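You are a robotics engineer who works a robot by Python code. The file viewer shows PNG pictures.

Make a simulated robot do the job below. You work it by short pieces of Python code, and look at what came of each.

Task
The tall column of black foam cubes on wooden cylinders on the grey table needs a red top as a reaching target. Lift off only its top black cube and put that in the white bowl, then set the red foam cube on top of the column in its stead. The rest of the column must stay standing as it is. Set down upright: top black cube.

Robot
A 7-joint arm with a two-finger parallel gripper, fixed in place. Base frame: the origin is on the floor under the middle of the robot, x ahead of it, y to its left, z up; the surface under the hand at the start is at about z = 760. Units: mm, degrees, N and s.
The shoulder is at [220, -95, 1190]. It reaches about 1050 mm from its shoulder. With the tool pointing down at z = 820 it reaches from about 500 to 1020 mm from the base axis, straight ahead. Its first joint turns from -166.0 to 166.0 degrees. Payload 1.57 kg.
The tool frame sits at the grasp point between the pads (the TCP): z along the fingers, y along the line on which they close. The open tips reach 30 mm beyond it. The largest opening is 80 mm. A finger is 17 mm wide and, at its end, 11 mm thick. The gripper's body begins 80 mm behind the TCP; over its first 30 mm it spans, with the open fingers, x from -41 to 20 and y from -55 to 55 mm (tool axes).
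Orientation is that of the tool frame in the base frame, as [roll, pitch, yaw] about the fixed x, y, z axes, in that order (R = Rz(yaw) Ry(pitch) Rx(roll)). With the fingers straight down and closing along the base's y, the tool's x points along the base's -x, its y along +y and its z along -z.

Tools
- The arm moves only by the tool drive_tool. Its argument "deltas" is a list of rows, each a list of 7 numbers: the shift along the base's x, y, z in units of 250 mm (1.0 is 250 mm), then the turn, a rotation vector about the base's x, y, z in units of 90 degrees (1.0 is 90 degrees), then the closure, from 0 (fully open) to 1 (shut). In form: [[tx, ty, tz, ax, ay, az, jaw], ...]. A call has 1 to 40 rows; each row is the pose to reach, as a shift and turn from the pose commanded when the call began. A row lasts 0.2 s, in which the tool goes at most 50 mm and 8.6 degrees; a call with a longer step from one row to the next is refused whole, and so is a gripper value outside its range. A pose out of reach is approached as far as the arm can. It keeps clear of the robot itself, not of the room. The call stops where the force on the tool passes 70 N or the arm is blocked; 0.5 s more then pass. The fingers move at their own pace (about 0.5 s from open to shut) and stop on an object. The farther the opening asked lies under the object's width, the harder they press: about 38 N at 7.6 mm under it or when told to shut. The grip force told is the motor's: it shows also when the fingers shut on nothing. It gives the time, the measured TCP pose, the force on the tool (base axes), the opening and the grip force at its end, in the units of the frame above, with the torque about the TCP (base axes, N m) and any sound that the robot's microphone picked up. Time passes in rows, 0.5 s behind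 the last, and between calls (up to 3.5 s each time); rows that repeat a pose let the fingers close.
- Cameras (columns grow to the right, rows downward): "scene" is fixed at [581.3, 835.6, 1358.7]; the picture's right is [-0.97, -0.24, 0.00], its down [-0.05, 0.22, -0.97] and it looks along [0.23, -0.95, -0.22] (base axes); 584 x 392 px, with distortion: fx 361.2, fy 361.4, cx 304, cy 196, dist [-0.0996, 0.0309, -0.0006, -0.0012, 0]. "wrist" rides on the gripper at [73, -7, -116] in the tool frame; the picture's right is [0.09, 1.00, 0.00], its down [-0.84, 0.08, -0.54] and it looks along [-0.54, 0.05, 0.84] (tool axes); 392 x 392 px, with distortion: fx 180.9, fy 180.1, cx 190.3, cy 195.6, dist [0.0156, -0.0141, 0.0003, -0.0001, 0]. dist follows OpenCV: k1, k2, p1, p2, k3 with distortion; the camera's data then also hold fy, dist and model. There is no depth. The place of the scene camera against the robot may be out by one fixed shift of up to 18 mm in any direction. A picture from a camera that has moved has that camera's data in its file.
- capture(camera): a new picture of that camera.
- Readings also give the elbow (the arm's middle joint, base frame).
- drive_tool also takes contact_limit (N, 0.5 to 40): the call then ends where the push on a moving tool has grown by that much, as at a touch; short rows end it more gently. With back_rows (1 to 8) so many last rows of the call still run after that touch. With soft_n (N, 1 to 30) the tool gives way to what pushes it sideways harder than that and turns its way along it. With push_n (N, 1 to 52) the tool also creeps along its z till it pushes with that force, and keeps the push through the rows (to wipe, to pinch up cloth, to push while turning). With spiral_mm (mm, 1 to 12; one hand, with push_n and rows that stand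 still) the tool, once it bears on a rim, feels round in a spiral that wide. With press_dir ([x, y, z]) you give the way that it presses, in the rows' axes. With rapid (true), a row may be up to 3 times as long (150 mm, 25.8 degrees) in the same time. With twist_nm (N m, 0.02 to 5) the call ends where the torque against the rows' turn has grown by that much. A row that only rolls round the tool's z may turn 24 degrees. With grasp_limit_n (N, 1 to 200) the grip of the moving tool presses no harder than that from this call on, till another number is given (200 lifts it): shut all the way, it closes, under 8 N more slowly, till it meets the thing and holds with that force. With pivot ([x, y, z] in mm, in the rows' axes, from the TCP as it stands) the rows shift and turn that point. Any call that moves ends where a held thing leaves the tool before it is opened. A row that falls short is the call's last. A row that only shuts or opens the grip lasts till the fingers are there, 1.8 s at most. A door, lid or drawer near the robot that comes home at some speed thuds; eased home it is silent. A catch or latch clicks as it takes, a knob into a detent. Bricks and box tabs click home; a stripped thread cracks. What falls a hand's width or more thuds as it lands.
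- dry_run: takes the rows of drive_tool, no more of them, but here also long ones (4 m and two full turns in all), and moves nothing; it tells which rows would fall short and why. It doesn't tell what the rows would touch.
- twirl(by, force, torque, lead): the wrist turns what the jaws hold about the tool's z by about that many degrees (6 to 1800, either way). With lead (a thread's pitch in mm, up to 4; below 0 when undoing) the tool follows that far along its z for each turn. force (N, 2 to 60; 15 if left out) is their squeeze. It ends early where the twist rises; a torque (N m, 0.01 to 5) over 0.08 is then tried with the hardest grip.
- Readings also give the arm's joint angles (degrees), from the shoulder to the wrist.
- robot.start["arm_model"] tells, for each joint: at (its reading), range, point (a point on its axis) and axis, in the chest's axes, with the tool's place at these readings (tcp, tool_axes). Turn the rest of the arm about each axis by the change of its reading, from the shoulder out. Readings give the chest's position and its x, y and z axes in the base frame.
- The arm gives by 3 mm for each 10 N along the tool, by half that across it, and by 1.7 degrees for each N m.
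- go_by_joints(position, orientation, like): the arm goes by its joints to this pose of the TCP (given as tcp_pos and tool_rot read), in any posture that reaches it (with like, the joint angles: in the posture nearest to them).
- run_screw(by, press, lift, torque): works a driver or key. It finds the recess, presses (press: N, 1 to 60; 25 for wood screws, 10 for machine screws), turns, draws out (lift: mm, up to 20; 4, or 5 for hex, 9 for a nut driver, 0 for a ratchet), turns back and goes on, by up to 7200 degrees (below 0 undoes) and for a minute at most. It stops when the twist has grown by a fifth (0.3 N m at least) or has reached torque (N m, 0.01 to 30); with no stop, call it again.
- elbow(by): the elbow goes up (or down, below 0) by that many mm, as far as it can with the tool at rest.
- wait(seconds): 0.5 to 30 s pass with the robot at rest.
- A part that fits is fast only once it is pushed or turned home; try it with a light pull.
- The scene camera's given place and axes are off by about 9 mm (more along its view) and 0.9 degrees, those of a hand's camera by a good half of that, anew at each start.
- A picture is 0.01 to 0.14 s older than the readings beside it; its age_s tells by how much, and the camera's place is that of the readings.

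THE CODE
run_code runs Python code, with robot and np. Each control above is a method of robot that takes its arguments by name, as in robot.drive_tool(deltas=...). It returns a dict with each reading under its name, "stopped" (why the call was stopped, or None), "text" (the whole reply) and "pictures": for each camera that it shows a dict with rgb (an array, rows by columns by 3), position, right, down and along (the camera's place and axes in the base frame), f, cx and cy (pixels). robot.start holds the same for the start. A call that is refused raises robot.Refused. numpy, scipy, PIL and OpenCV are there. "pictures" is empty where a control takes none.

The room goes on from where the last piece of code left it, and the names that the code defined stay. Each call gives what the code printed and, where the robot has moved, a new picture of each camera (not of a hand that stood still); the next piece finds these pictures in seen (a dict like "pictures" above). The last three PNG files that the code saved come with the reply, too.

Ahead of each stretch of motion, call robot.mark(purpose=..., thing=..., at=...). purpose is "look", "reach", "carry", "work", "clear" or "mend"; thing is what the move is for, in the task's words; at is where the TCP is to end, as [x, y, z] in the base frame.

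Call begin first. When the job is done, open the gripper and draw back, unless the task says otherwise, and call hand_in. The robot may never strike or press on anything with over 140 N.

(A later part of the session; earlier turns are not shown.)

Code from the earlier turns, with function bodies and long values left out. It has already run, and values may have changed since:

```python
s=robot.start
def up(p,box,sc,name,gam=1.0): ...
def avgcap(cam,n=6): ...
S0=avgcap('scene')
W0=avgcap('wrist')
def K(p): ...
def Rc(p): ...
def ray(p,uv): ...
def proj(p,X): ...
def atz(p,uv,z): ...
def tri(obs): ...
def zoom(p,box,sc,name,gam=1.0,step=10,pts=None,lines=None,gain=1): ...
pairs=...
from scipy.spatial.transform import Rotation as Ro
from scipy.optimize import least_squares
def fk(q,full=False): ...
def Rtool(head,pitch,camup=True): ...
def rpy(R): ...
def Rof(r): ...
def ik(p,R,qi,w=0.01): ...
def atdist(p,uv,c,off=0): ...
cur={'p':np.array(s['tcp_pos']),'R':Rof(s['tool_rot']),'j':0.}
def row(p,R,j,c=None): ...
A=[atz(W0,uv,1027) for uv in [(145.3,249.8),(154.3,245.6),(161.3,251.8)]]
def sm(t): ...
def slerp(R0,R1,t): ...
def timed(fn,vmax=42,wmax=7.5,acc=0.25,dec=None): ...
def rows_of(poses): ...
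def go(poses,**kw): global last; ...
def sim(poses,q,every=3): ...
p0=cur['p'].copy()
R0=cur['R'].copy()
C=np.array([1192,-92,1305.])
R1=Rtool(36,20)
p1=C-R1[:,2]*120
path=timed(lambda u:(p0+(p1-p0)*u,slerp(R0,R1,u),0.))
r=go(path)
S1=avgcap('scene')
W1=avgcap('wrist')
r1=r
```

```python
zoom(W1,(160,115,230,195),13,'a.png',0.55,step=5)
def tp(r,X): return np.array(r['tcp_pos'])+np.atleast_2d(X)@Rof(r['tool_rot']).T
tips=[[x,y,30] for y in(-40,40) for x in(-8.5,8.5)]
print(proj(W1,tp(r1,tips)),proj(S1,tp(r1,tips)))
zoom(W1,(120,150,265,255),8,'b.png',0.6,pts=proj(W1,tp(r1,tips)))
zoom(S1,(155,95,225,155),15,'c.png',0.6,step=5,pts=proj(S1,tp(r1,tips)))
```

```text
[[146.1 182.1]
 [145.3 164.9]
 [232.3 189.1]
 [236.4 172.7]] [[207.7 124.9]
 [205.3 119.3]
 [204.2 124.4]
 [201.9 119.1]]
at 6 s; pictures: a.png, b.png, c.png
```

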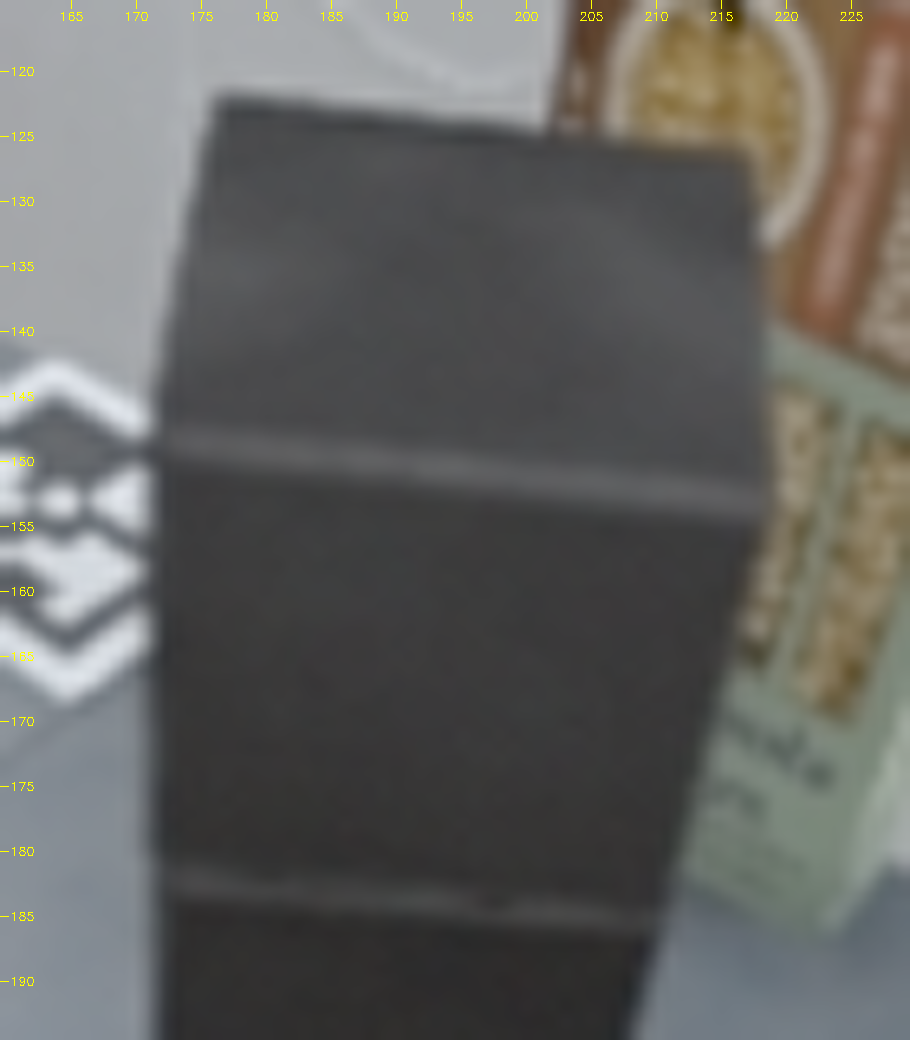

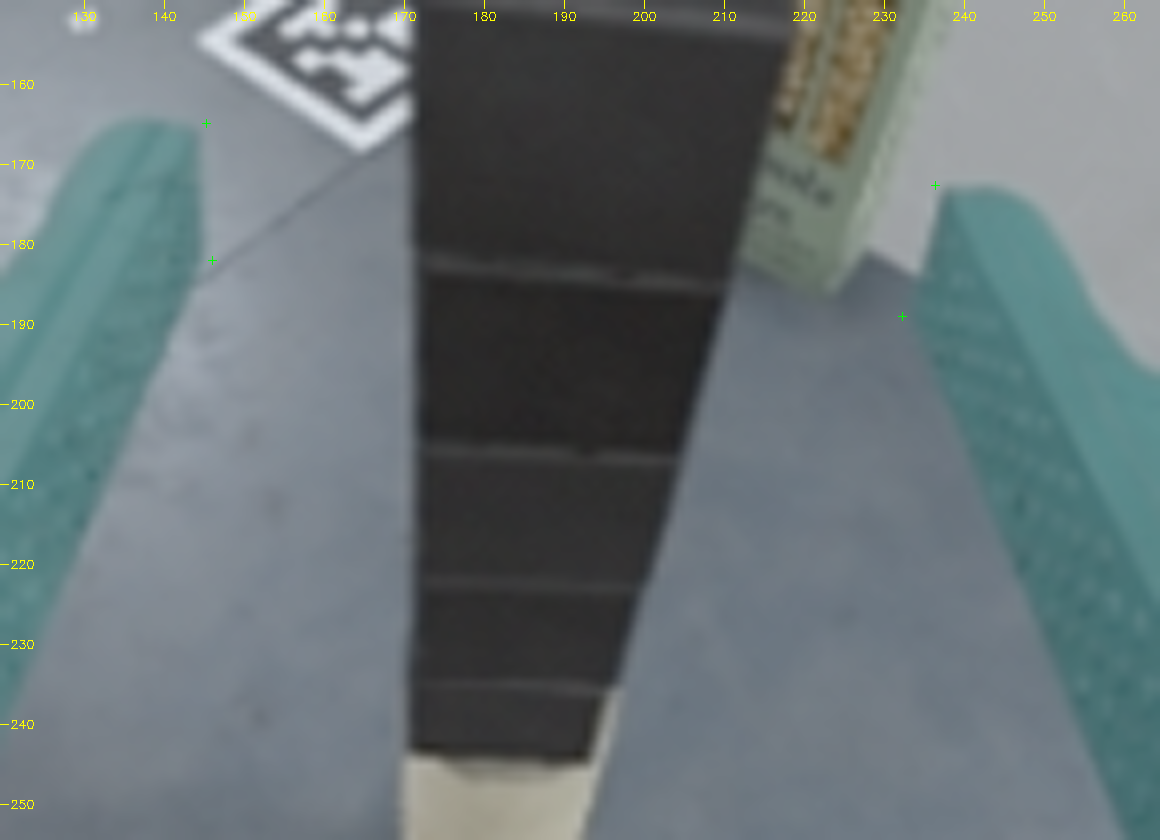

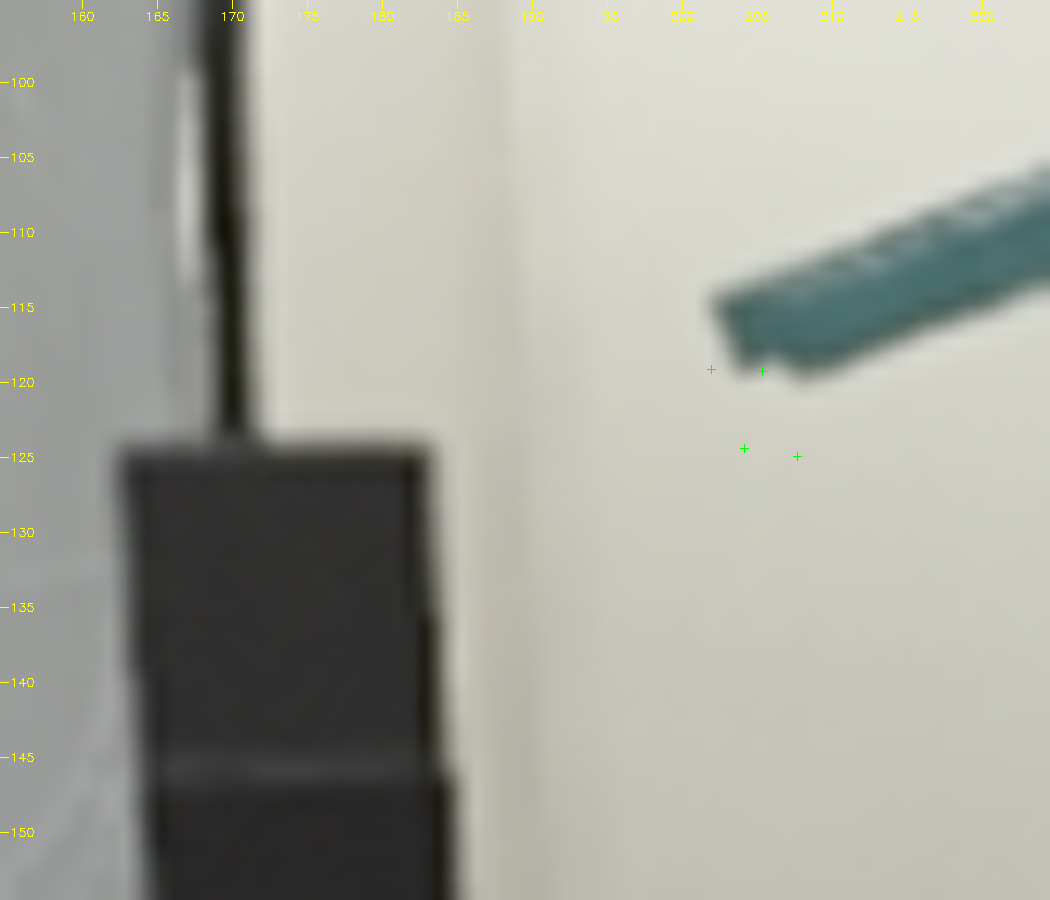

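```python
def corrS(p,x):
    q=dict(p);R=Ro.from_rotvec(np.radians(x[3:6])).as_matrix()
    q['position']=p['position']+x[:3]
    for k in('right','down','along'): q[k]=R@p[k]
    return q
def corrW(p,x):
    q=dict(p);M=Rc(p);M2=Ro.from_rotvec(np.radians(x[3:6])).as_matrix()@M
    q['position']=p['position']+M.T@x[:3];q['right'],q['down'],q['along']=M2
    return q
def cpt(c,yaw,a,L):
    return np.array(c)+(np.atleast_2d(L)*a/2)@Ro.from_euler('z',yaw,degrees=True).as_matrix().T
def res(x):
    xs,xw=x[:6],x[6:12];c=x[12:15];yaw=x[15];a=x[16];cb=np.r_[x[17:19],c[2]-4*a];yb=x[19]
    S=corrS(S0,xs);w0=corrW(W0,xw);w1=corrW(W1,xw)
    o=[xs[:3]/12,xs[3:]/.7,xw[:3]/3,xw[3:]/.4]
    f=lambda p,X,uv,sg=.4:((proj(p,X)-np.array(uv))/sg).ravel()
    o.append(f(w1,tp(r1,tips),[(145,182.3),(144.1,165),(233.4,189.3),(237.4,172.8)]))
    o.append(f(S,tp(r1,[tips[0],tips[2],tips[3]]),[(207.8,120.2),(204.1,119.7),(201.8,114.3)]))
    o.append(f(S,tp(s,[[-8.5,-42,30],[8.5,-42,30],[8.5,40,30]]),[(416.3,50.6),(424.3,51),(428.1,43.2)],.6))
    e=.97
    o.append(f(w1,cpt(c,yaw,a,[[e,e,1],[e,-e,1],[-e,1,e],[-e,-1,e],[-1,1,-1],[-1,-1,-1]]),[(176,121.5),(217.3,126.4),(171,148.3),(219,153.5),(171.1,182),(211,185.3)],.5))
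    o.append(f(S,cpt(c,yaw,a,[[1,1,1],[-1,1,1],[1,1,-1],[-1,1,-1]]),[(162.5,124.6),(183.3,124.4),(163.9,146),(184.3,145.3)]))
    o.append(f(S,cpt(cb,yb,a,[[1,1,-1],[-1,1,-1]]),[(169,226.9),(188.3,225.4)]))
    o.append(f(w1,cpt(cb,yb,a,[[-1,1,-1],[-1,-1,-1]]),[(170.4,243.7),(193.2,244.9)]))
    o.append(f(w0,cpt(cb,yb,a,[[-1,-1,-1],[-1,1,-1],[1,1,-1]]),[(145.3,249.8),(154.3,245.6),(161.3,251.8)],.5))
    for i,k in enumerate(pairs):
        X=x[20+3*i:23+3*i];o.append(f(S,X,[pairs[k][0]],.6));o.append(f(w0,X,[pairs[k][1]],.5))
    return np.concatenate(o)
x0=np.r_[np.zeros(12),1195,-95,1288,36,57,1195,-95,37,881,-131,820,751,-323,820,709,-9,825,1611,-292,760]
F=least_squares(res,x0);X=F.x;sd=np.sqrt(np.diag(np.linalg.inv(F.jac.T@F.jac)))
print(X[:12]);print(X[12:20],sd[12:20]);print(X[20:].reshape(-1,3));print(F.fun)
```

```text
[  0.6   5.1 -16.1  -0.5   0.6  -0.1  -1.   -1.1   3.2   0.2  -0.4  -0. ]
[1200.9  -90.3 1286.3   35.    59.2 1200.7  -86.7   36.8] [0.7 0.6 0.6 0.5 0.2 1.  0.8 1.2]
[[ 879.7 -126.5  820.7]
 [ 749.8 -317.5  823.3]
 [ 708.7   -4.9  826.1]
 [1605.5 -286.6  760.1]]
[ 0.1  0.4 -1.3 -0.6  0.9 -0.2 -0.3 -0.4  1.1  0.6 -0.9 -0.1  0.4  0.
  0.6 -0.6 -1.1  0.3 -0.1 -0.1 -0.2 -0.8  0.2  0.   0.5  0.3  0.2  0.3
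  0.3 -0.4 -0.2  0.1 -0.2  0.1  0.1 -0.9 -1.   1.1  1.8  0.5 -1.2 -0.7
  0.5  0.2 -1.5  0.8  1.   0.8 -1.8  0.3  1.1  0.7 -1.2 -0.4  1.7 -1.6
 -1.2 -0.1  1.  -0.2 -0.5 -0.   0.5 -0.3  0.9  1.1  0.1  0.1 -0.   0.2
  0.1  0.  -0.   0.1  0.1  0.  -0.   0.1 -0.2 -0.3 -0.1 -0.5]
at 6 s; pictures: none, as the robot has not moved
```

```python
XS,XW=X[:6].copy(),X[6:12].copy();CT=X[12:15].copy()
Sc=corrS(S0,XS);W0c=corrW(W0,XW)
def circ(c,r,z,n=60): t=np.linspace(0,2*np.pi,n);return np.c_[c[0]+r*np.cos(t),c[1]+r*np.sin(t),np.full(n,z)]
def segs(P): return list(zip(P[:-1],P[1:]))
B=np.array([708.7,-4.9])
L=[]
for rr,z in[(76.5,826),(32,767)]: L+=segs(proj(Sc,circ(B,rr,z)))
zoom(Sc,(295,295,367,355),15,'a.png',0.8,step=5,lines=L)
q=dict(Sc);q['rgb']=np.clip((Sc['rgb']-40)*1.9,0,255);zoom(q,(295,295,367,355),15,'b.png',1,step=5)
q=dict(W0c);q['rgb']=np.clip((W0c['rgb']-140)*5,0,255);zoom(q,(155,122,200,167),18,'c.png',1,step=5,pts=proj(W0c,circ(B,32,767,12)))
for pitch in(18,20,21,22,23):
    R=Rtool(35,pitch);p=CT+[0,0,17]-R[:,2]*22
    print(pitch,ik(p,R,np.array(r1['joint angles']),0.002),robot.dry_run(deltas=[row(p,R,0),row(p+[0,0,12],R,0)])['text'])
```

```text
18 (array([  5.2,  67.9, -25.1,  20.4,  70.7,  61.6,  92.6]), np.float64(0.0005052282615320834)) every row is in reach
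20 (array([  7. ,  71.2, -23.6,  11.4,  63.2,  62.9, 100.1]), np.float64(0.9764103773107704)) every row is in reach
21 (array([  7.1,  70.9, -22. ,  11.4,  60.3,  63. , 101.1]), np.float64(2.461165907263616)) would fall short: row 2 (row 2: the arm is stretched; short by 11.0 mm and 0.0 degrees; no clear posture reaches the last pose from here; it does with the tool turned by [6.0, -22.0, -20.0] degrees about the base axes)
22 (array([  7.1,  70.6, -20.3,  11.4,  57.4,  63. , 102. ]), np.float64(3.981174215502187)) would fall short: row 1, 2 (row 1: the arm is stretched; short by 5.0 mm and 0.0 degrees; no clear posture reaches the last pose from here; it does with the tool turned by [6.0, -22.0, -20.0] degrees about the base axes)
23 (array([  7. ,  70.4, -19.8,  11.4,  55.6,  63.2, 102.9]), np.float64(5.535217056080932)) would fall short: row 1, 2 (row 1: the arm is stretched; short by 9.0 mm and 0.0 degrees; no clear posture reaches the last pose from here; it does with the tool turned by [5.0, -22.0, -20.0] degrees about the base axes)
at 6 s; pictures: scene, wrist, a.png, b.png, c.png
```

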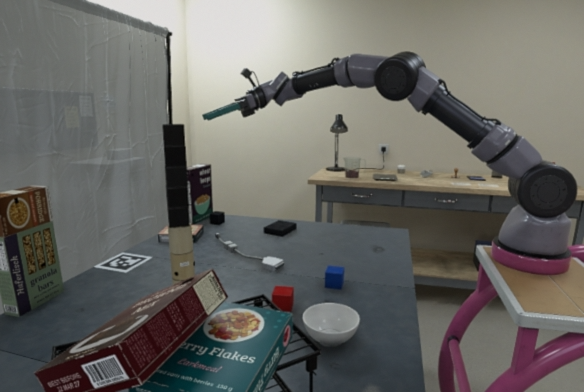

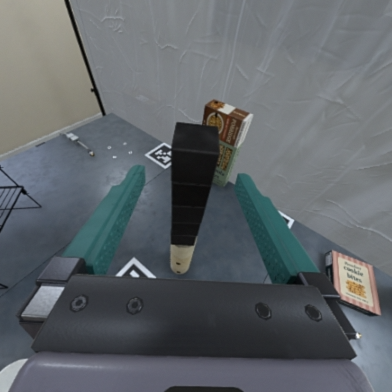

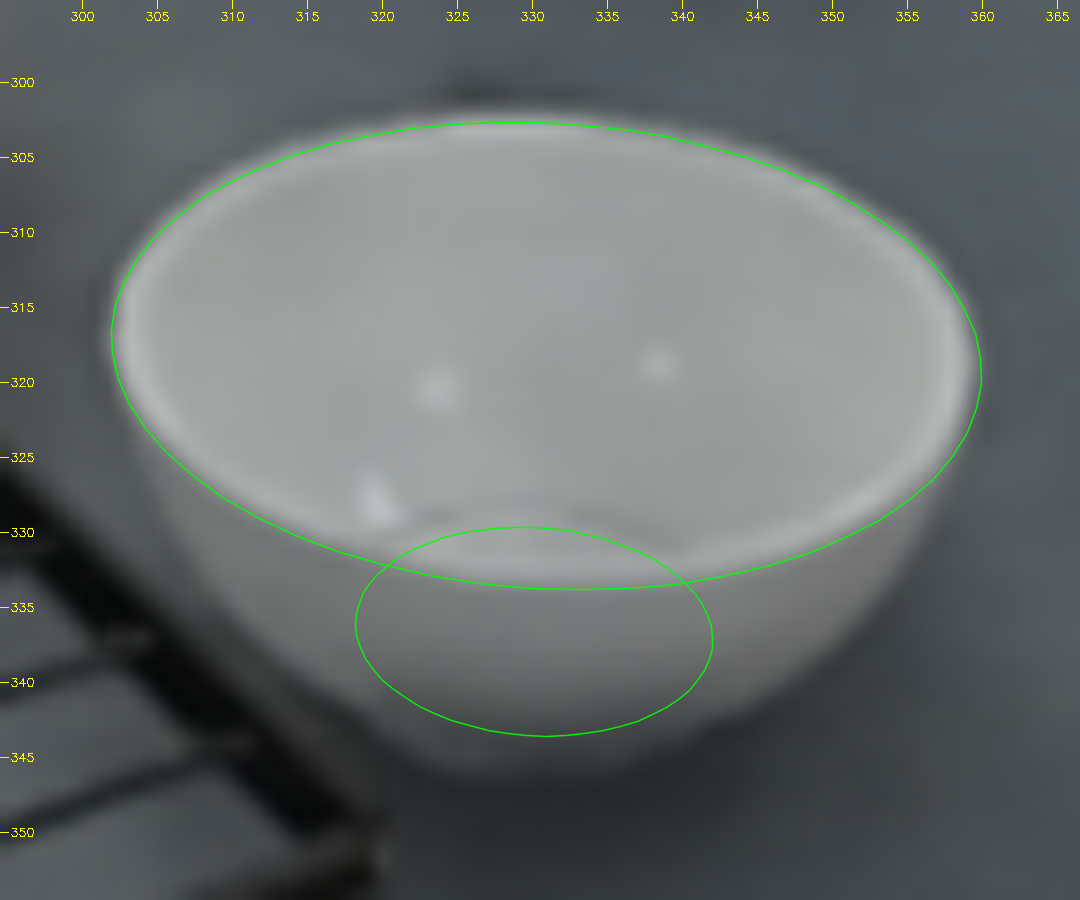

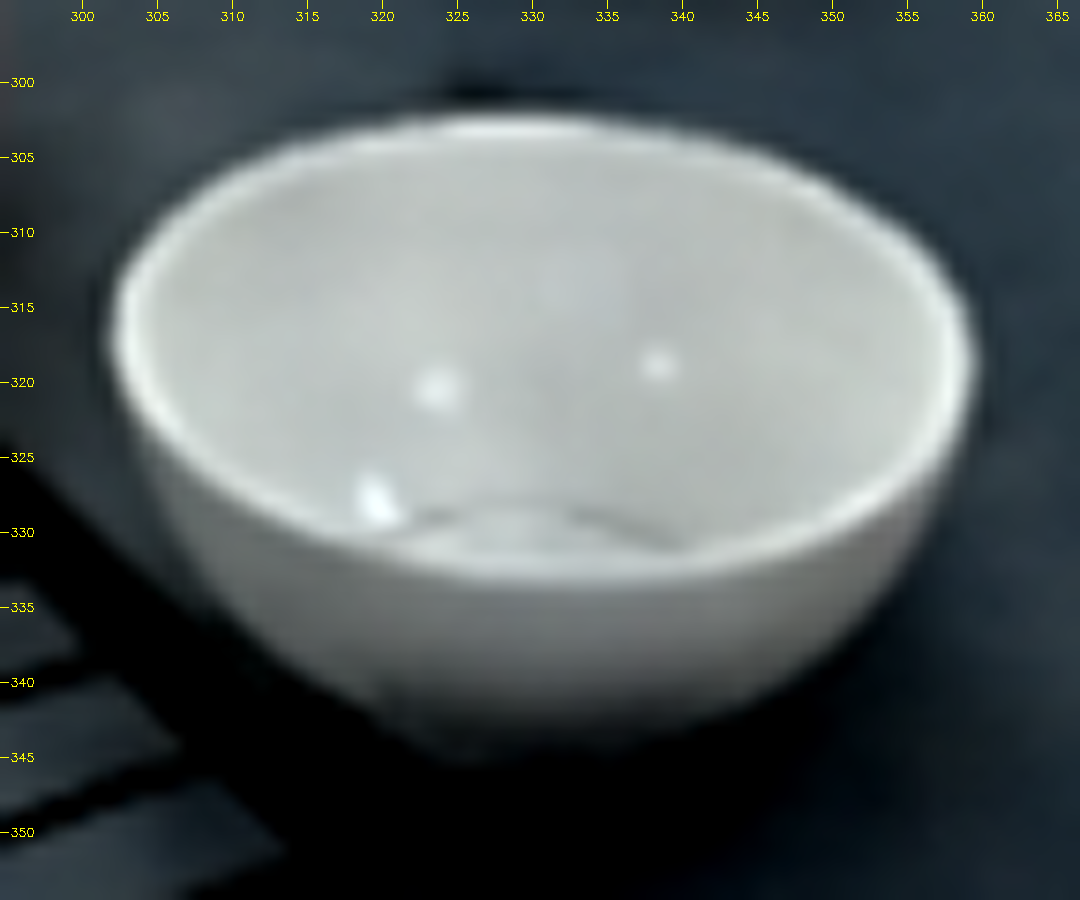

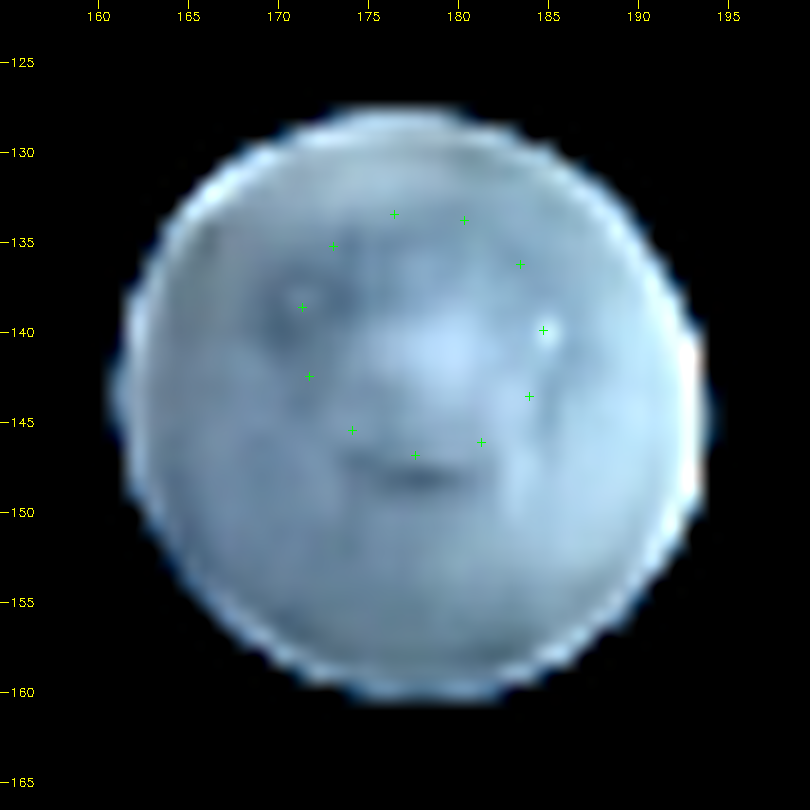

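```python
cur['p']=np.array(r1['tcp_pos'])
Rg=Rtool(34.5,18.5);pg=CT+[0,0,18]-Rg[:,2]*24
pa,Ra=cur['p'].copy(),cur['R'].copy()
d=pg-pa;al=Rg[:,2]*(d@Rg[:,2])
path=timed(lambda u:(pa+al*u+(d-al)*sm(u/.55),slerp(Ra,Rg,sm(u/.55)),0.),vmax=14,acc=.3,dec=.12)
sim(path,r1['joint angles'],4)
dr=robot.dry_run(deltas=rows_of(path))['text'];print(dr)
if dr.startswith('every'):
    robot.mark(purpose="reach",thing="top black cube",at=[float(x) for x in pg])
    r2=go(path);print(pg,rpy(Rg))
    S2=corrS(avgcap('scene'),XS);W2=corrW(avgcap('wrist'),XW)
    V=np.array([[i,j,k] for i in(-1,1) for j in(-1,1) for k in(-1,1)])
    E=[(i,j) for i in range(8) for j in range(i) if np.abs(V[i]-V[j]).sum()==2]
    def wire(p,c,yaw,a=59.2): P=proj(p,cpt(c,yaw,a,V));return [(P[i],P[j]) for i,j in E]
    zoom(W2,(110,120,280,290),6,'a.png',0.6,pts=proj(W2,cpt(CT,35,59.2,V)))
    zoom(S2,(150,95,230,175),12,'b.png',0.6,step=5)
```

```text
0 [1101.8 -155.  1346.8] [ 76.  55. -34.] [  4.5  49.  -23.3  52.8  70.9  68.2  73. ] 0.0 [ 570.4 -138.3 1445.9]
4 [1134.4 -135.5 1331.6] [ 78.  54. -32.] [  3.7  54.  -23.2  46.1  73.5  64.   77. ] 0.0 [ 591.7 -134.5 1414.7]
8 [1167.1 -113.5 1318. ] [ 78.  54. -32.] [  3.6  61.2 -24.5  33.4  73.   61.9  85.1] 0.0 [ 617.  -136.4 1365.9]
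12 [1181.4 -103.7 1312.2] [ 78.  54. -32.] [  4.5  66.4 -26.1  23.3  71.6  61.5  91.6] 0.0 [ 630.2 -144.2 1330.1]
13 [1182.2 -103.2 1311.9] [ 78.  54. -32.] [  4.6  66.7 -26.2  22.6  71.5  61.5  92.1] 0.0 [ 631.  -145.1 1327.5]
every row is in reach
None
clock: 9.0
tcp_pos: [1180.2, -104.2, 1311.0]
tool_rot: [-179.2, -71.5, 33.6]
ft_force: [-0.1, 0.7, -0.7]
torque: [0.01, 0.02, 0.04]
opening: 79.9
finger_force: 0.1
joint angles: [4.2, 65.2, -25.0, 25.6, 71.2, 61.1, 90.6]
elbow: [629.5, -141.3, 1338.7]
joints allow a turn about the tool's z of: [80.0, -260.0]
chest position: [221.5, -1.2, 1189.5]
chest axes: [[1.0, 0.0, -0.0013], [0.0, 1.0, 0.0008], [0.0013, -0.0008, 1.0]]
[1182.2 -103.2 1311.9] [180.  -71.5  34.5]
at 9 s; pictures: scene, wrist, a.png, b.png
```

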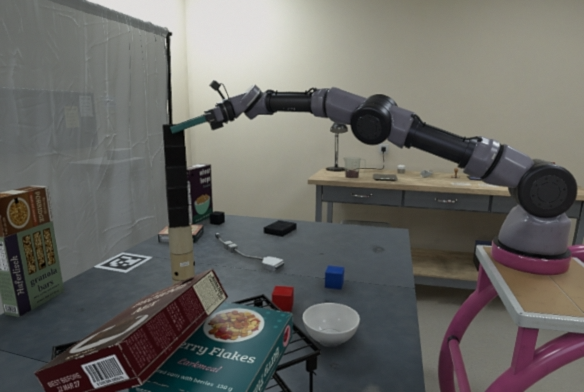

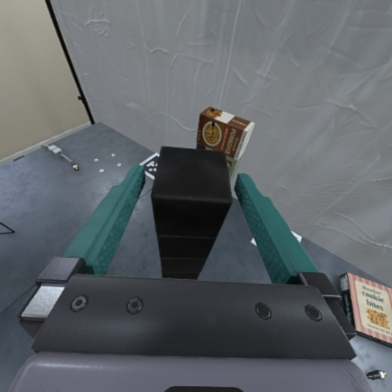

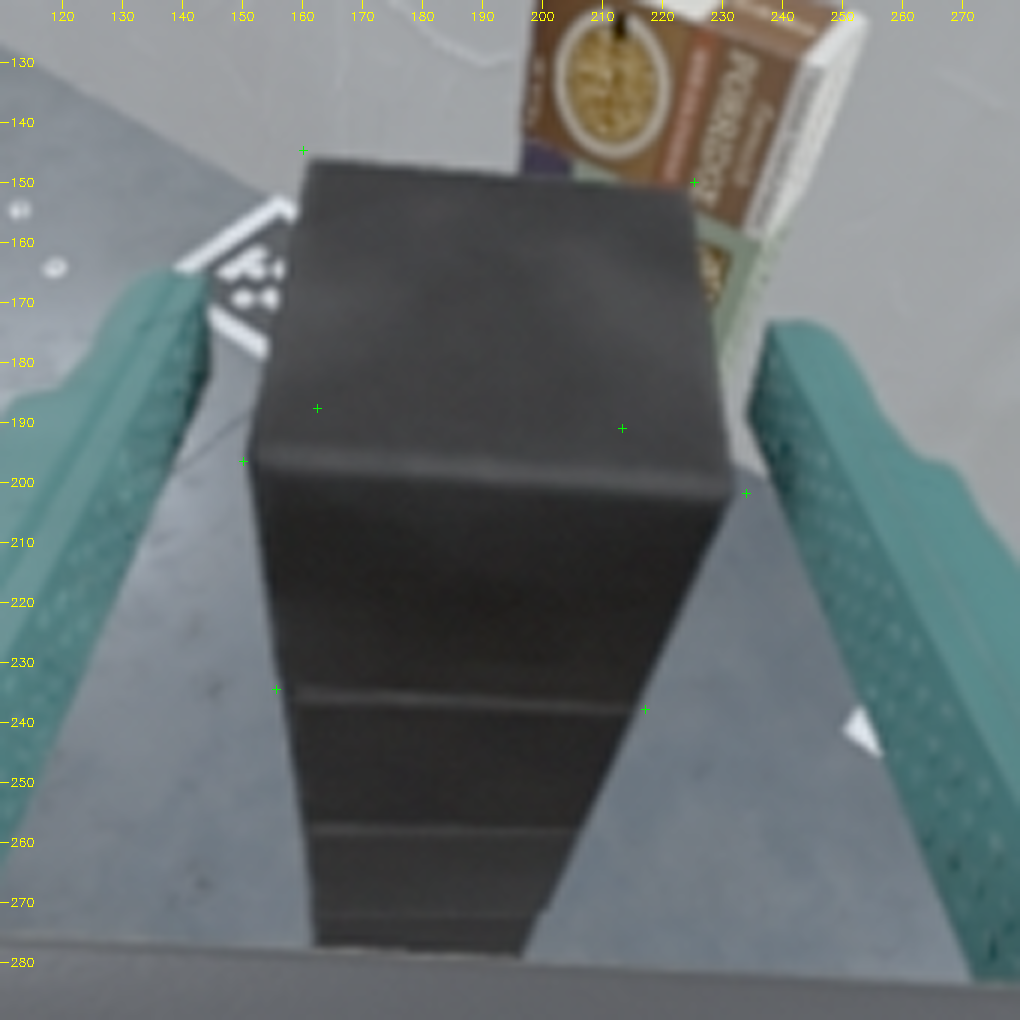

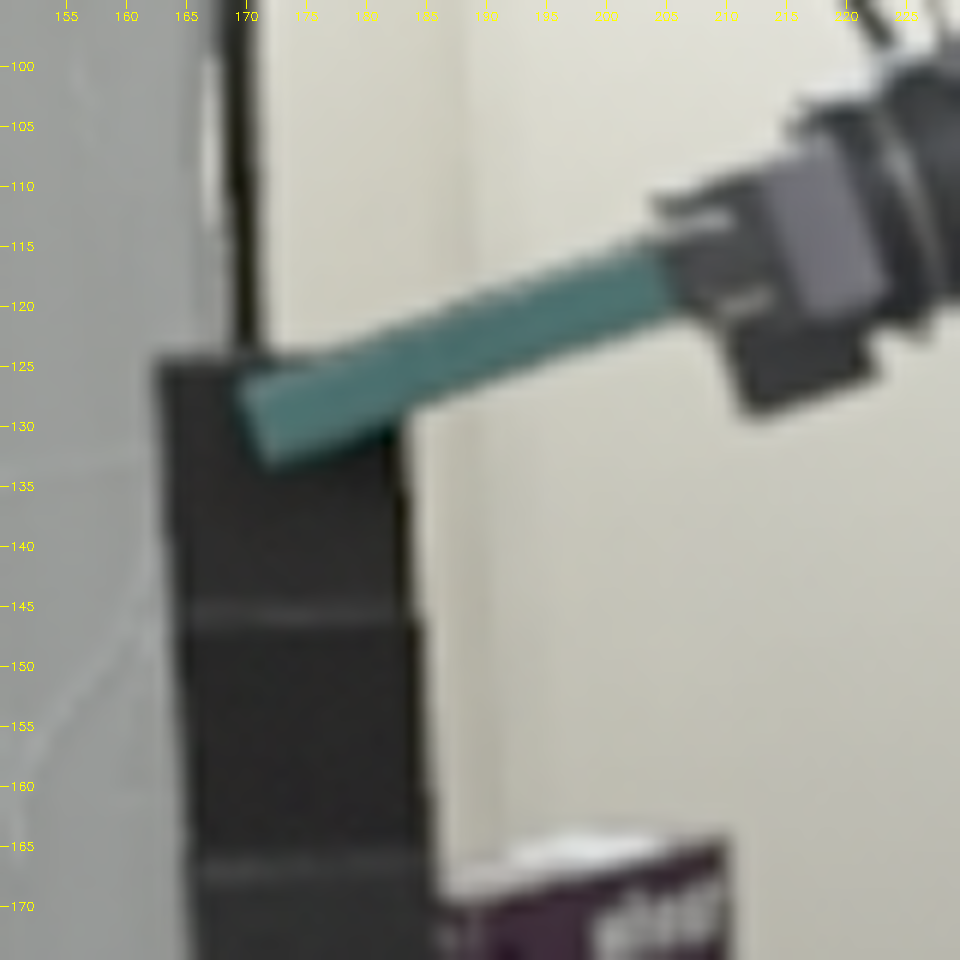

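```python
def fitcube(p,L,uv,x0,a=59.2):
    f=lambda x:np.r_[(proj(p,cpt(x[:3],x[3],a,L))-np.array(uv)).ravel()]
    F=least_squares(f,x0);return F.x,F.fun
e=.97;Ltop=[[e,e,1],[e,-e,1],[-e,1,e],[-e,-1,e]]
xc,rs=fitcube(W2,Ltop,[(161.2,145.7),(224.5,151),(151,195.5),(231.7,200.7)],np.r_[CT,35])
rel=Rof(r2['tool_rot']).T@(xc[:3]+[0,0,18]-r2['tcp_pos']);print(xc,rs,rel)
assert abs(rel[1])<2.5
pg2=cur['p']+Rg[:,1]*rel[1]
robot.mark(purpose="reach",thing="top black cube",at=[float(x) for x in pg2])
r3=go([(pg2,Rg,.12),(pg2,Rg,1.)],grasp_limit_n=7.5)
S3=corrS(avgcap('scene'),XS);W3=corrW(avgcap('wrist'),XW)
zoom(W3,(110,120,280,290),6,'a.png',0.6)
zoom(S3,(150,95,230,175),12,'b.png',0.6,step=5)
```

```text
[1202.7  -89.  1284.2   34.6] [ 0.4 -0.1 -0.7 -0.1 -0.1 -0.1  0.3  0.3] [ 0.3  0.2 28.5]
None
clock: 11.6
tcp_pos: [1183.1, -105.9, 1311.1]
tool_rot: [-179.3, -71.5, 33.8]
ft_force: [0.5, -0.6, 1.9]
torque: [0.02, -0.03, 0.0]
opening: 59.2
finger_force: 7.7
joint angles: [4.5, 66.0, -25.1, 23.9, 70.9, 61.2, 91.6]
elbow: [627.6, -146.9, 1333.0]
joints allow a turn about the tool's z of: [80.0, -260.0]
chest position: [221.4, -1.2, 1189.6]
chest axes: [[1.0, 0.0, -0.0012], [0.0, 1.0, 0.0008], [0.0012, -0.0008, 1.0]]
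at 12 s; pictures: scene, wrist, a.png, b.png
```

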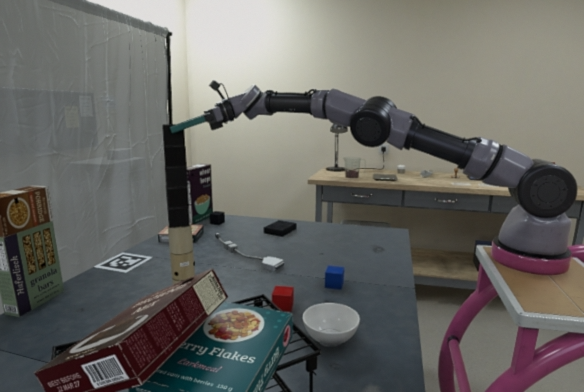

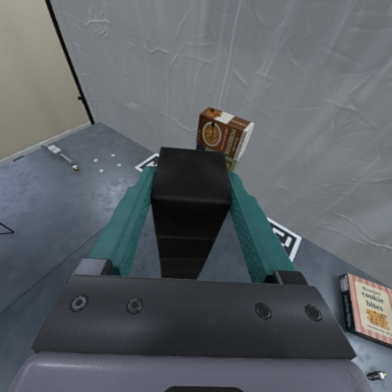

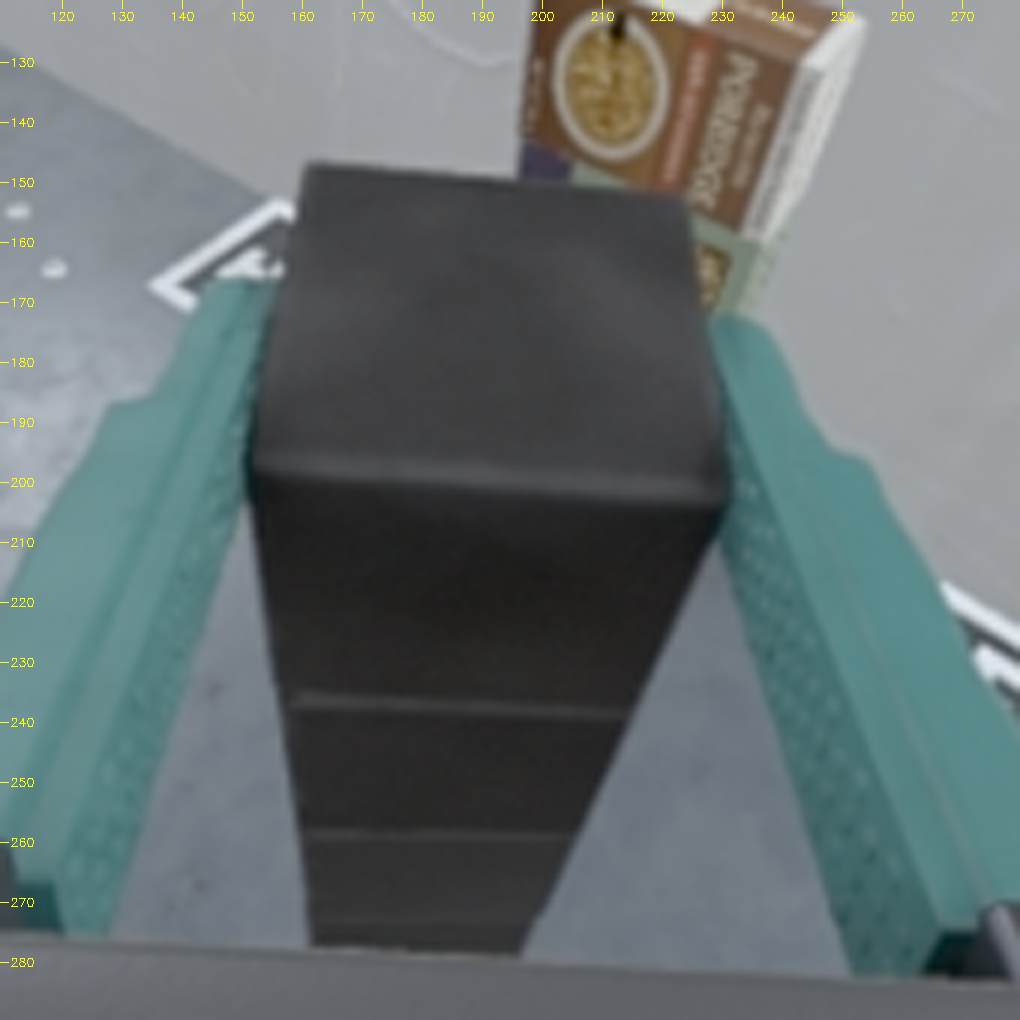

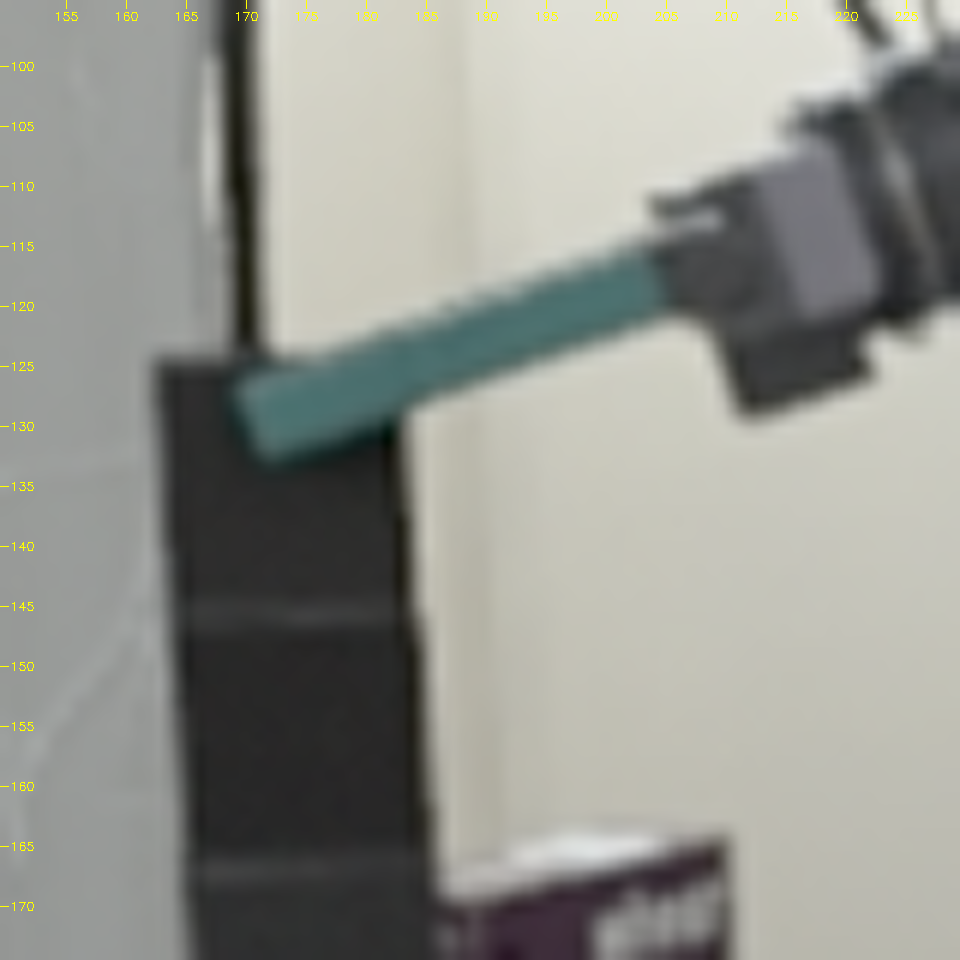

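```python
from scipy.interpolate import BSpline
def spl(P,k=3):
    P=np.array(P,float);n=len(P);k=min(k,n-1);t=np.r_[np.zeros(k),np.linspace(0,1,n-k+1),np.ones(k)]
    return BSpline(t,P,k)
def timed2(fn,vlim,wmax=7.5,acc=9.,dec=7.):
    """vlim(u): mm per row; acc, dec: mm per row^2"""
    us=np.linspace(0,1,1201);P=[fn(u) for u in us];um=(us[1:]+us[:-1])/2
    ds=np.array([max(np.linalg.norm(b[0]-a[0]),1e-6) for a,b in zip(P,P[1:])])
    da=np.array([np.degrees(Ro.from_matrix(b[1]@a[1].T).magnitude()) for a,b in zip(P,P[1:])])
    vm=np.minimum([vlim(u) for u in um],wmax*ds/np.maximum(da,1e-9))
    v=np.r_[0,np.minimum(vm[1:],vm[:-1]),0]
    for i in range(len(ds)): v[i+1]=min(v[i+1],np.sqrt(v[i]**2+2*acc*ds[i]))
    for i in range(len(ds)-1,-1,-1): v[i]=min(v[i],np.sqrt(v[i+1]**2+2*dec*ds[i]))
    t=np.r_[0,np.cumsum(2*ds/(v[1:]+v[:-1]))];n=int(np.ceil(t[-1]))
    return [fn(np.interp(t[-1]*k/n,t,us)) for k in range(1,n+1)]
xc3,rs=fitcube(W3,Ltop,[(160.6,146.3),(224.5,151.7),(151,196.8),(231,202)],np.r_[CT,35])
OFF=Rof(r3['tool_rot']).T@(xc3[:3]-r3['tcp_pos']);print(xc3,OFF)
PG,RGr=cur['p'].copy(),cur['R'].copy()
h=np.array([np.cos(np.radians(34.5)),np.sin(np.radians(34.5)),0]);Z=np.array([0,0,1.])
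Rb=Rtool(34.5,20.5);pb=np.r_[B,880]-Rb@OFF
sp=spl([PG,PG+Z*14,PG+Z*32-h*8,PG+Z*36-h*130,[830,-110,1230],pb+Z*130,pb])
path=timed2(lambda u:(sp(u),slerp(RGr,Rb,sm((u-.4)/.5)),1.),lambda u:8+36*sm((u-.1)/.35),acc=6)
sim(path,r3['joint angles'],2);print(len(path),robot.dry_run(deltas=rows_of(path))['text'])
print('stand',tri([(Sc,(478,247)),(W0c,(110,11))]),tri([(Sc,(520,317)),(W0c,(256,28))]),tri([(Sc,(453,339)),(W0c,(149,48))]))
```

```text
[1204.4  -89.5 1285.5   34.7] [-15.8  -1.4  33.5]
0 [1182.2 -103.4 1314.8] [ 78.  54. -32.] [  4.9  67.  -25.6  21.4  70.4  61.5  93.1] 0.0 [ 631.4 -147.3 1325.4]
2 [1178.3 -106.1 1329.4] [ 78.  54. -32.] [  5.1  66.2 -26.2  20.9  69.7  62.5  94.2] 0.0 [ 629.2 -149.2 1331.2]
4 [1158.7 -119.5 1340.6] [ 78.  54. -32.] [  4.   59.2 -24.3  34.1  71.2  63.1  85.9] 0.0 [ 610.3 -138.7 1379.7]
6 [1114.9 -143.1 1342.4] [ 78.  54. -32.] [  3.9  49.9 -21.9  52.3  73.6  64.1  73.7] 0.0 [ 574.9 -134.  1440.3]
8 [1044.7 -154.2 1325.4] [ 78.  54. -32.] [  4.   39.6 -19.8  73.8  77.2  64.5  59.4] 0.0 [ 524.8 -129.3 1499.8]
10 [ 965.7 -143.1 1291.1] [ 78.  53. -33.] [  3.4  31.  -18.4  93.8  82.4  64.2  45.2] 0.0 [ 475.8 -122.3 1541.8]
12 [ 893.5 -121.8 1247.3] [ 78.  53. -34.] [  2.5  25.7 -17.5 110.2  88.8  64.8  31.5] 0.0 [ 442.5 -116.4 1564.1]
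14 [ 828.7  -95.9 1195.2] [ 77.  53. -34.] [  1.5  23.8 -16.6 124.   96.1  67.6  16.7] 0.0 [ 430.5 -111.6 1571.2]
16 [ 772.2  -68.3 1135. ] [ 77.  53. -35.] [  0.6  26.3 -15.2 135.2 103.   74.3   0.3] 0.0 [ 447.9 -107.4 1561.3]
18 [ 726.7  -43.6 1065.1] [ 77.  53. -35.] [  0.5  34.8 -12.3 142.6 107.5  85.9 -17.4] 0.0 [ 500.5 -105.6 1523.5]
20 [698.7 -27.1 991.2] [ 77.  53. -35.] [  1.8  47.4  -8.2 144.4 108.1  98.6 -33.5] 0.0 [ 567.  -110.9 1453.6]
22 [689.5 -21.5 937.4] [ 77.  53. -35.] [  3.   56.9  -5.7 142.2 107.  105.4 -42. ] 0.0 [ 605.6 -118.9 1392.5]
24 [688.2 -20.7 910. ] [ 77.  53. -35.] [  3.7  61.5  -4.8 140.1 106.4 107.7 -45.1] 0.0 [ 620.2 -123.3 1361.2]
25 [688.2 -20.7 906.6] [ 77.  53. -35.] [  3.7  62.   -4.7 139.8 106.3 107.9 -45.4] 0.0 [ 621.8 -123.9 1357.3]
26 every row is in reach
stand (array([ 328.5, -185.7,  992.9]), [np.float64(4.7810527923887545), np.float64(4.781052792388812)]) (array([328.9, 190.9, 992.2]), [np.float64(1.979736253319874), np.float64(1.9797362533198712)]) (array([ 370.8, -138.5,  722.3]), [np.float64(3.4161528938549384), np.float64(3.416152893854759)])
at 12 s; pictures: scene, wrist
```

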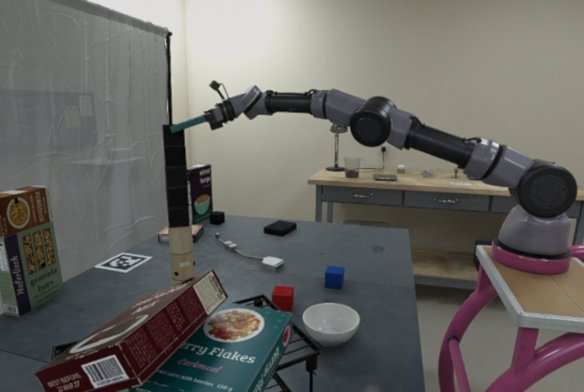

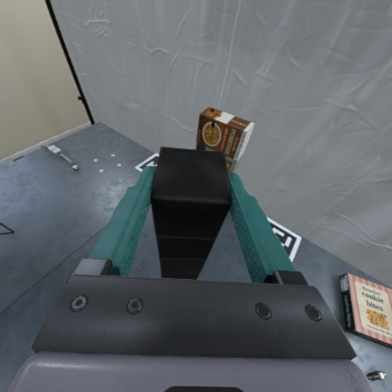

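```python
Rs=Rof(s['tool_rot']);ws=corrW(s['pictures']['wrist'],XW)
camR=Rs.T@Rc(ws).T;camP=Rs.T@(ws['position']-s['tcp_pos'])
def toolof(w): R=Rc(w).T@camR.T;return w['position']-R@camP,R
pt,Rt=toolof(W3);OFF=Rt.T@(xc3[:3]-pt);print(pt,OFF,toolof(W2)[0],toolof(corrW(W1,XW))[0]);OFF[1]=0
Rb=Rtool(40,20.5);pb=np.r_[B,875]-Rb@OFF
sp=spl([PG,PG+Z*16,PG+Z*34-h*8,PG+Z*38-h*130,[870,-110,1200],pb+[15,0,110],pb])
path=timed2(lambda u:(sp(u),slerp(RGr,Rb,sm((u-.4)/.5)),1.),lambda u:7+37*sm((u-.1)/.35),acc=6)
dr=robot.dry_run(deltas=rows_of(path))['text'];print(dr)
if dr.startswith('every'):
    robot.mark(purpose="carry",thing="top black cube",at=[float(x) for x in np.r_[B,803]-Rb@OFF])
    r4=go(path);print(pb)
    S4=corrS(avgcap('scene'),XS);W4=corrW(avgcap('wrist'),XW)
    zoom(W4,(0,0,392,392),3,'a.png',0.8,step=20,pts=proj(W4,circ(B,76.5,826,24)))
    zoom(S4,(255,215,435,355),6,'b.png',0.7)
```

```text
[1184.3 -101.5 1314.1] [-19.8   1.4  31.2] [1181.9 -101.4 1312.6] [1100.8 -154.4 1348.7]
every row is in reach
None
clock: 17.8
tcp_pos: [691.9, -21.1, 905.0]
tool_rot: [-179.6, -69.5, 39.7]
ft_force: [0.0, -0.1, -0.5]
torque: [0.01, 0.0, 0.01]
opening: 59.2
finger_force: 7.6
joint angles: [7.8, 61.5, -3.2, 137.2, 101.4, 101.2, -43.6]
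elbow: [619.9, -152.6, 1361.2]
joints allow a turn about the tool's z of: [280.0, -130.0]
chest position: [221.2, -1.1, 1189.6]
chest axes: [[1.0, 0.0, -0.001], [0.0, 1.0, 0.0007], [0.001, -0.0007, 1.0]]
[691.6 -19.3 904.5]
at 18 s; pictures: scene, wrist, a.png, b.png
```

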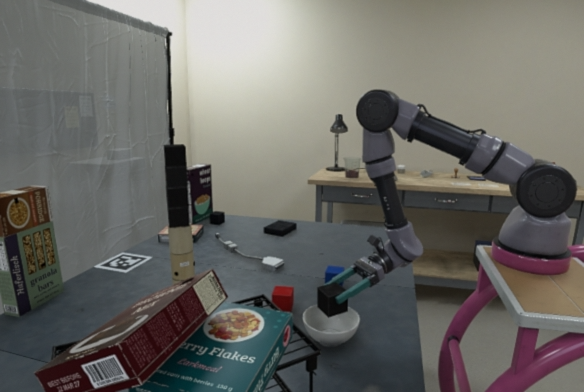

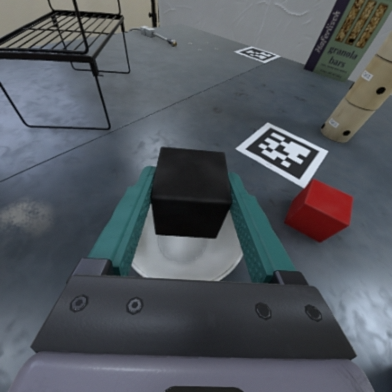

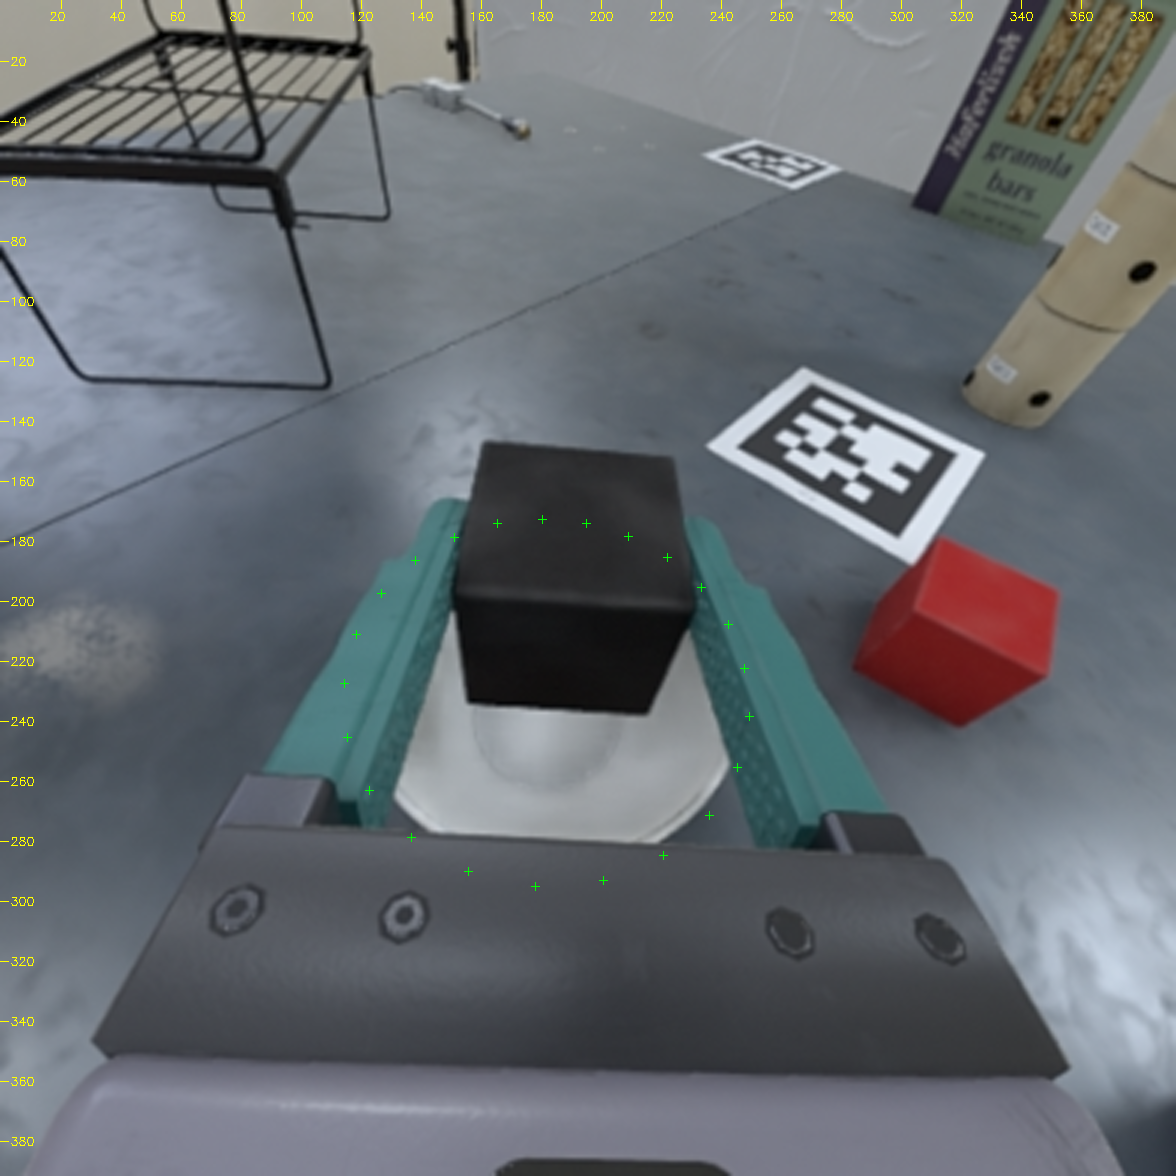

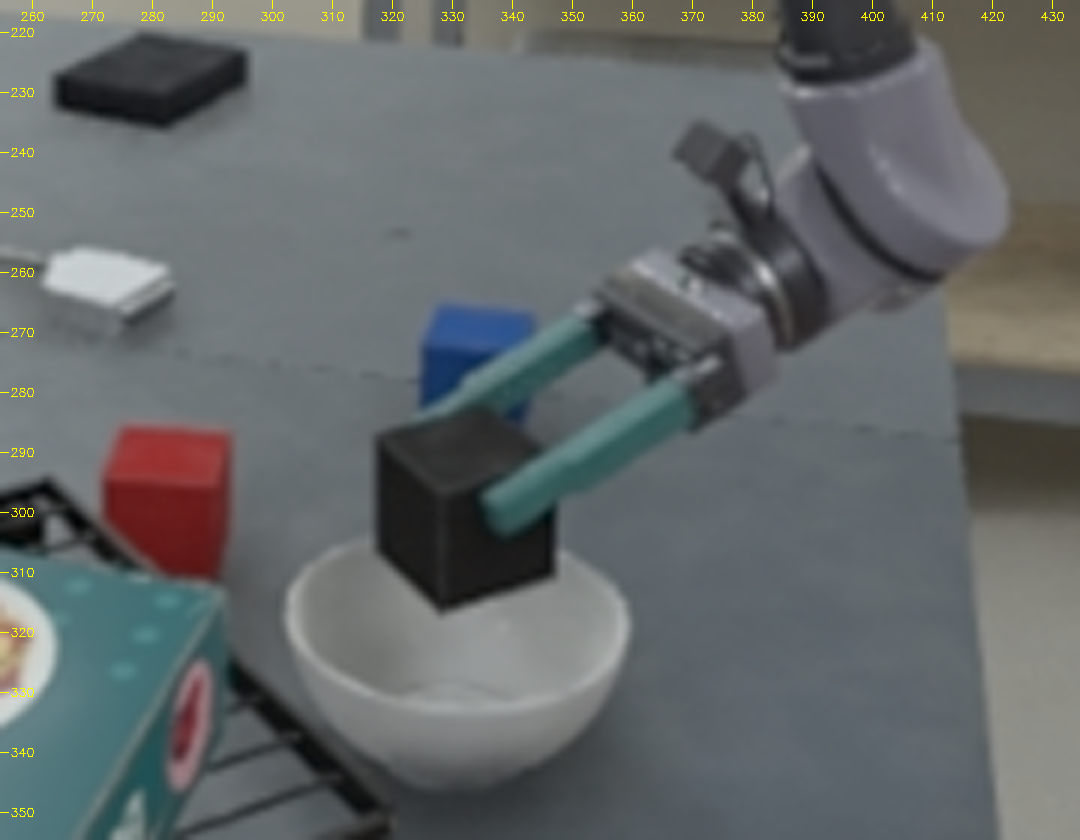

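```python
print(toolof(W4)[0])
for i in range(2):
    c=robot.capture(camera='wrist');print(c['pictures']['wrist']['position'],c.get('tcp_pos'))
print(r4['pictures'].get('wrist',{}).get('position'))
zoom(W4,(120,200,255,290),8,'a.png',1,step=5)
zoom(W4,(275,170,360,250),12,'b.png',0.8,step=5)
zoom(S4,(295,275,367,355),13,'c.png',0.6,step=5,pts=proj(S4,tp(r4,OFF+(V*29.6)@Ro.from_euler('z',34.5,degrees=True).as_matrix().T@RGr)))
```

```text
[693.8 -18.4 905.5]
[ 626.   -68.4 1014.4] None
[ 626.   -68.4 1014.4] None
None
at 18 s; pictures: a.png, b.png, c.png
```

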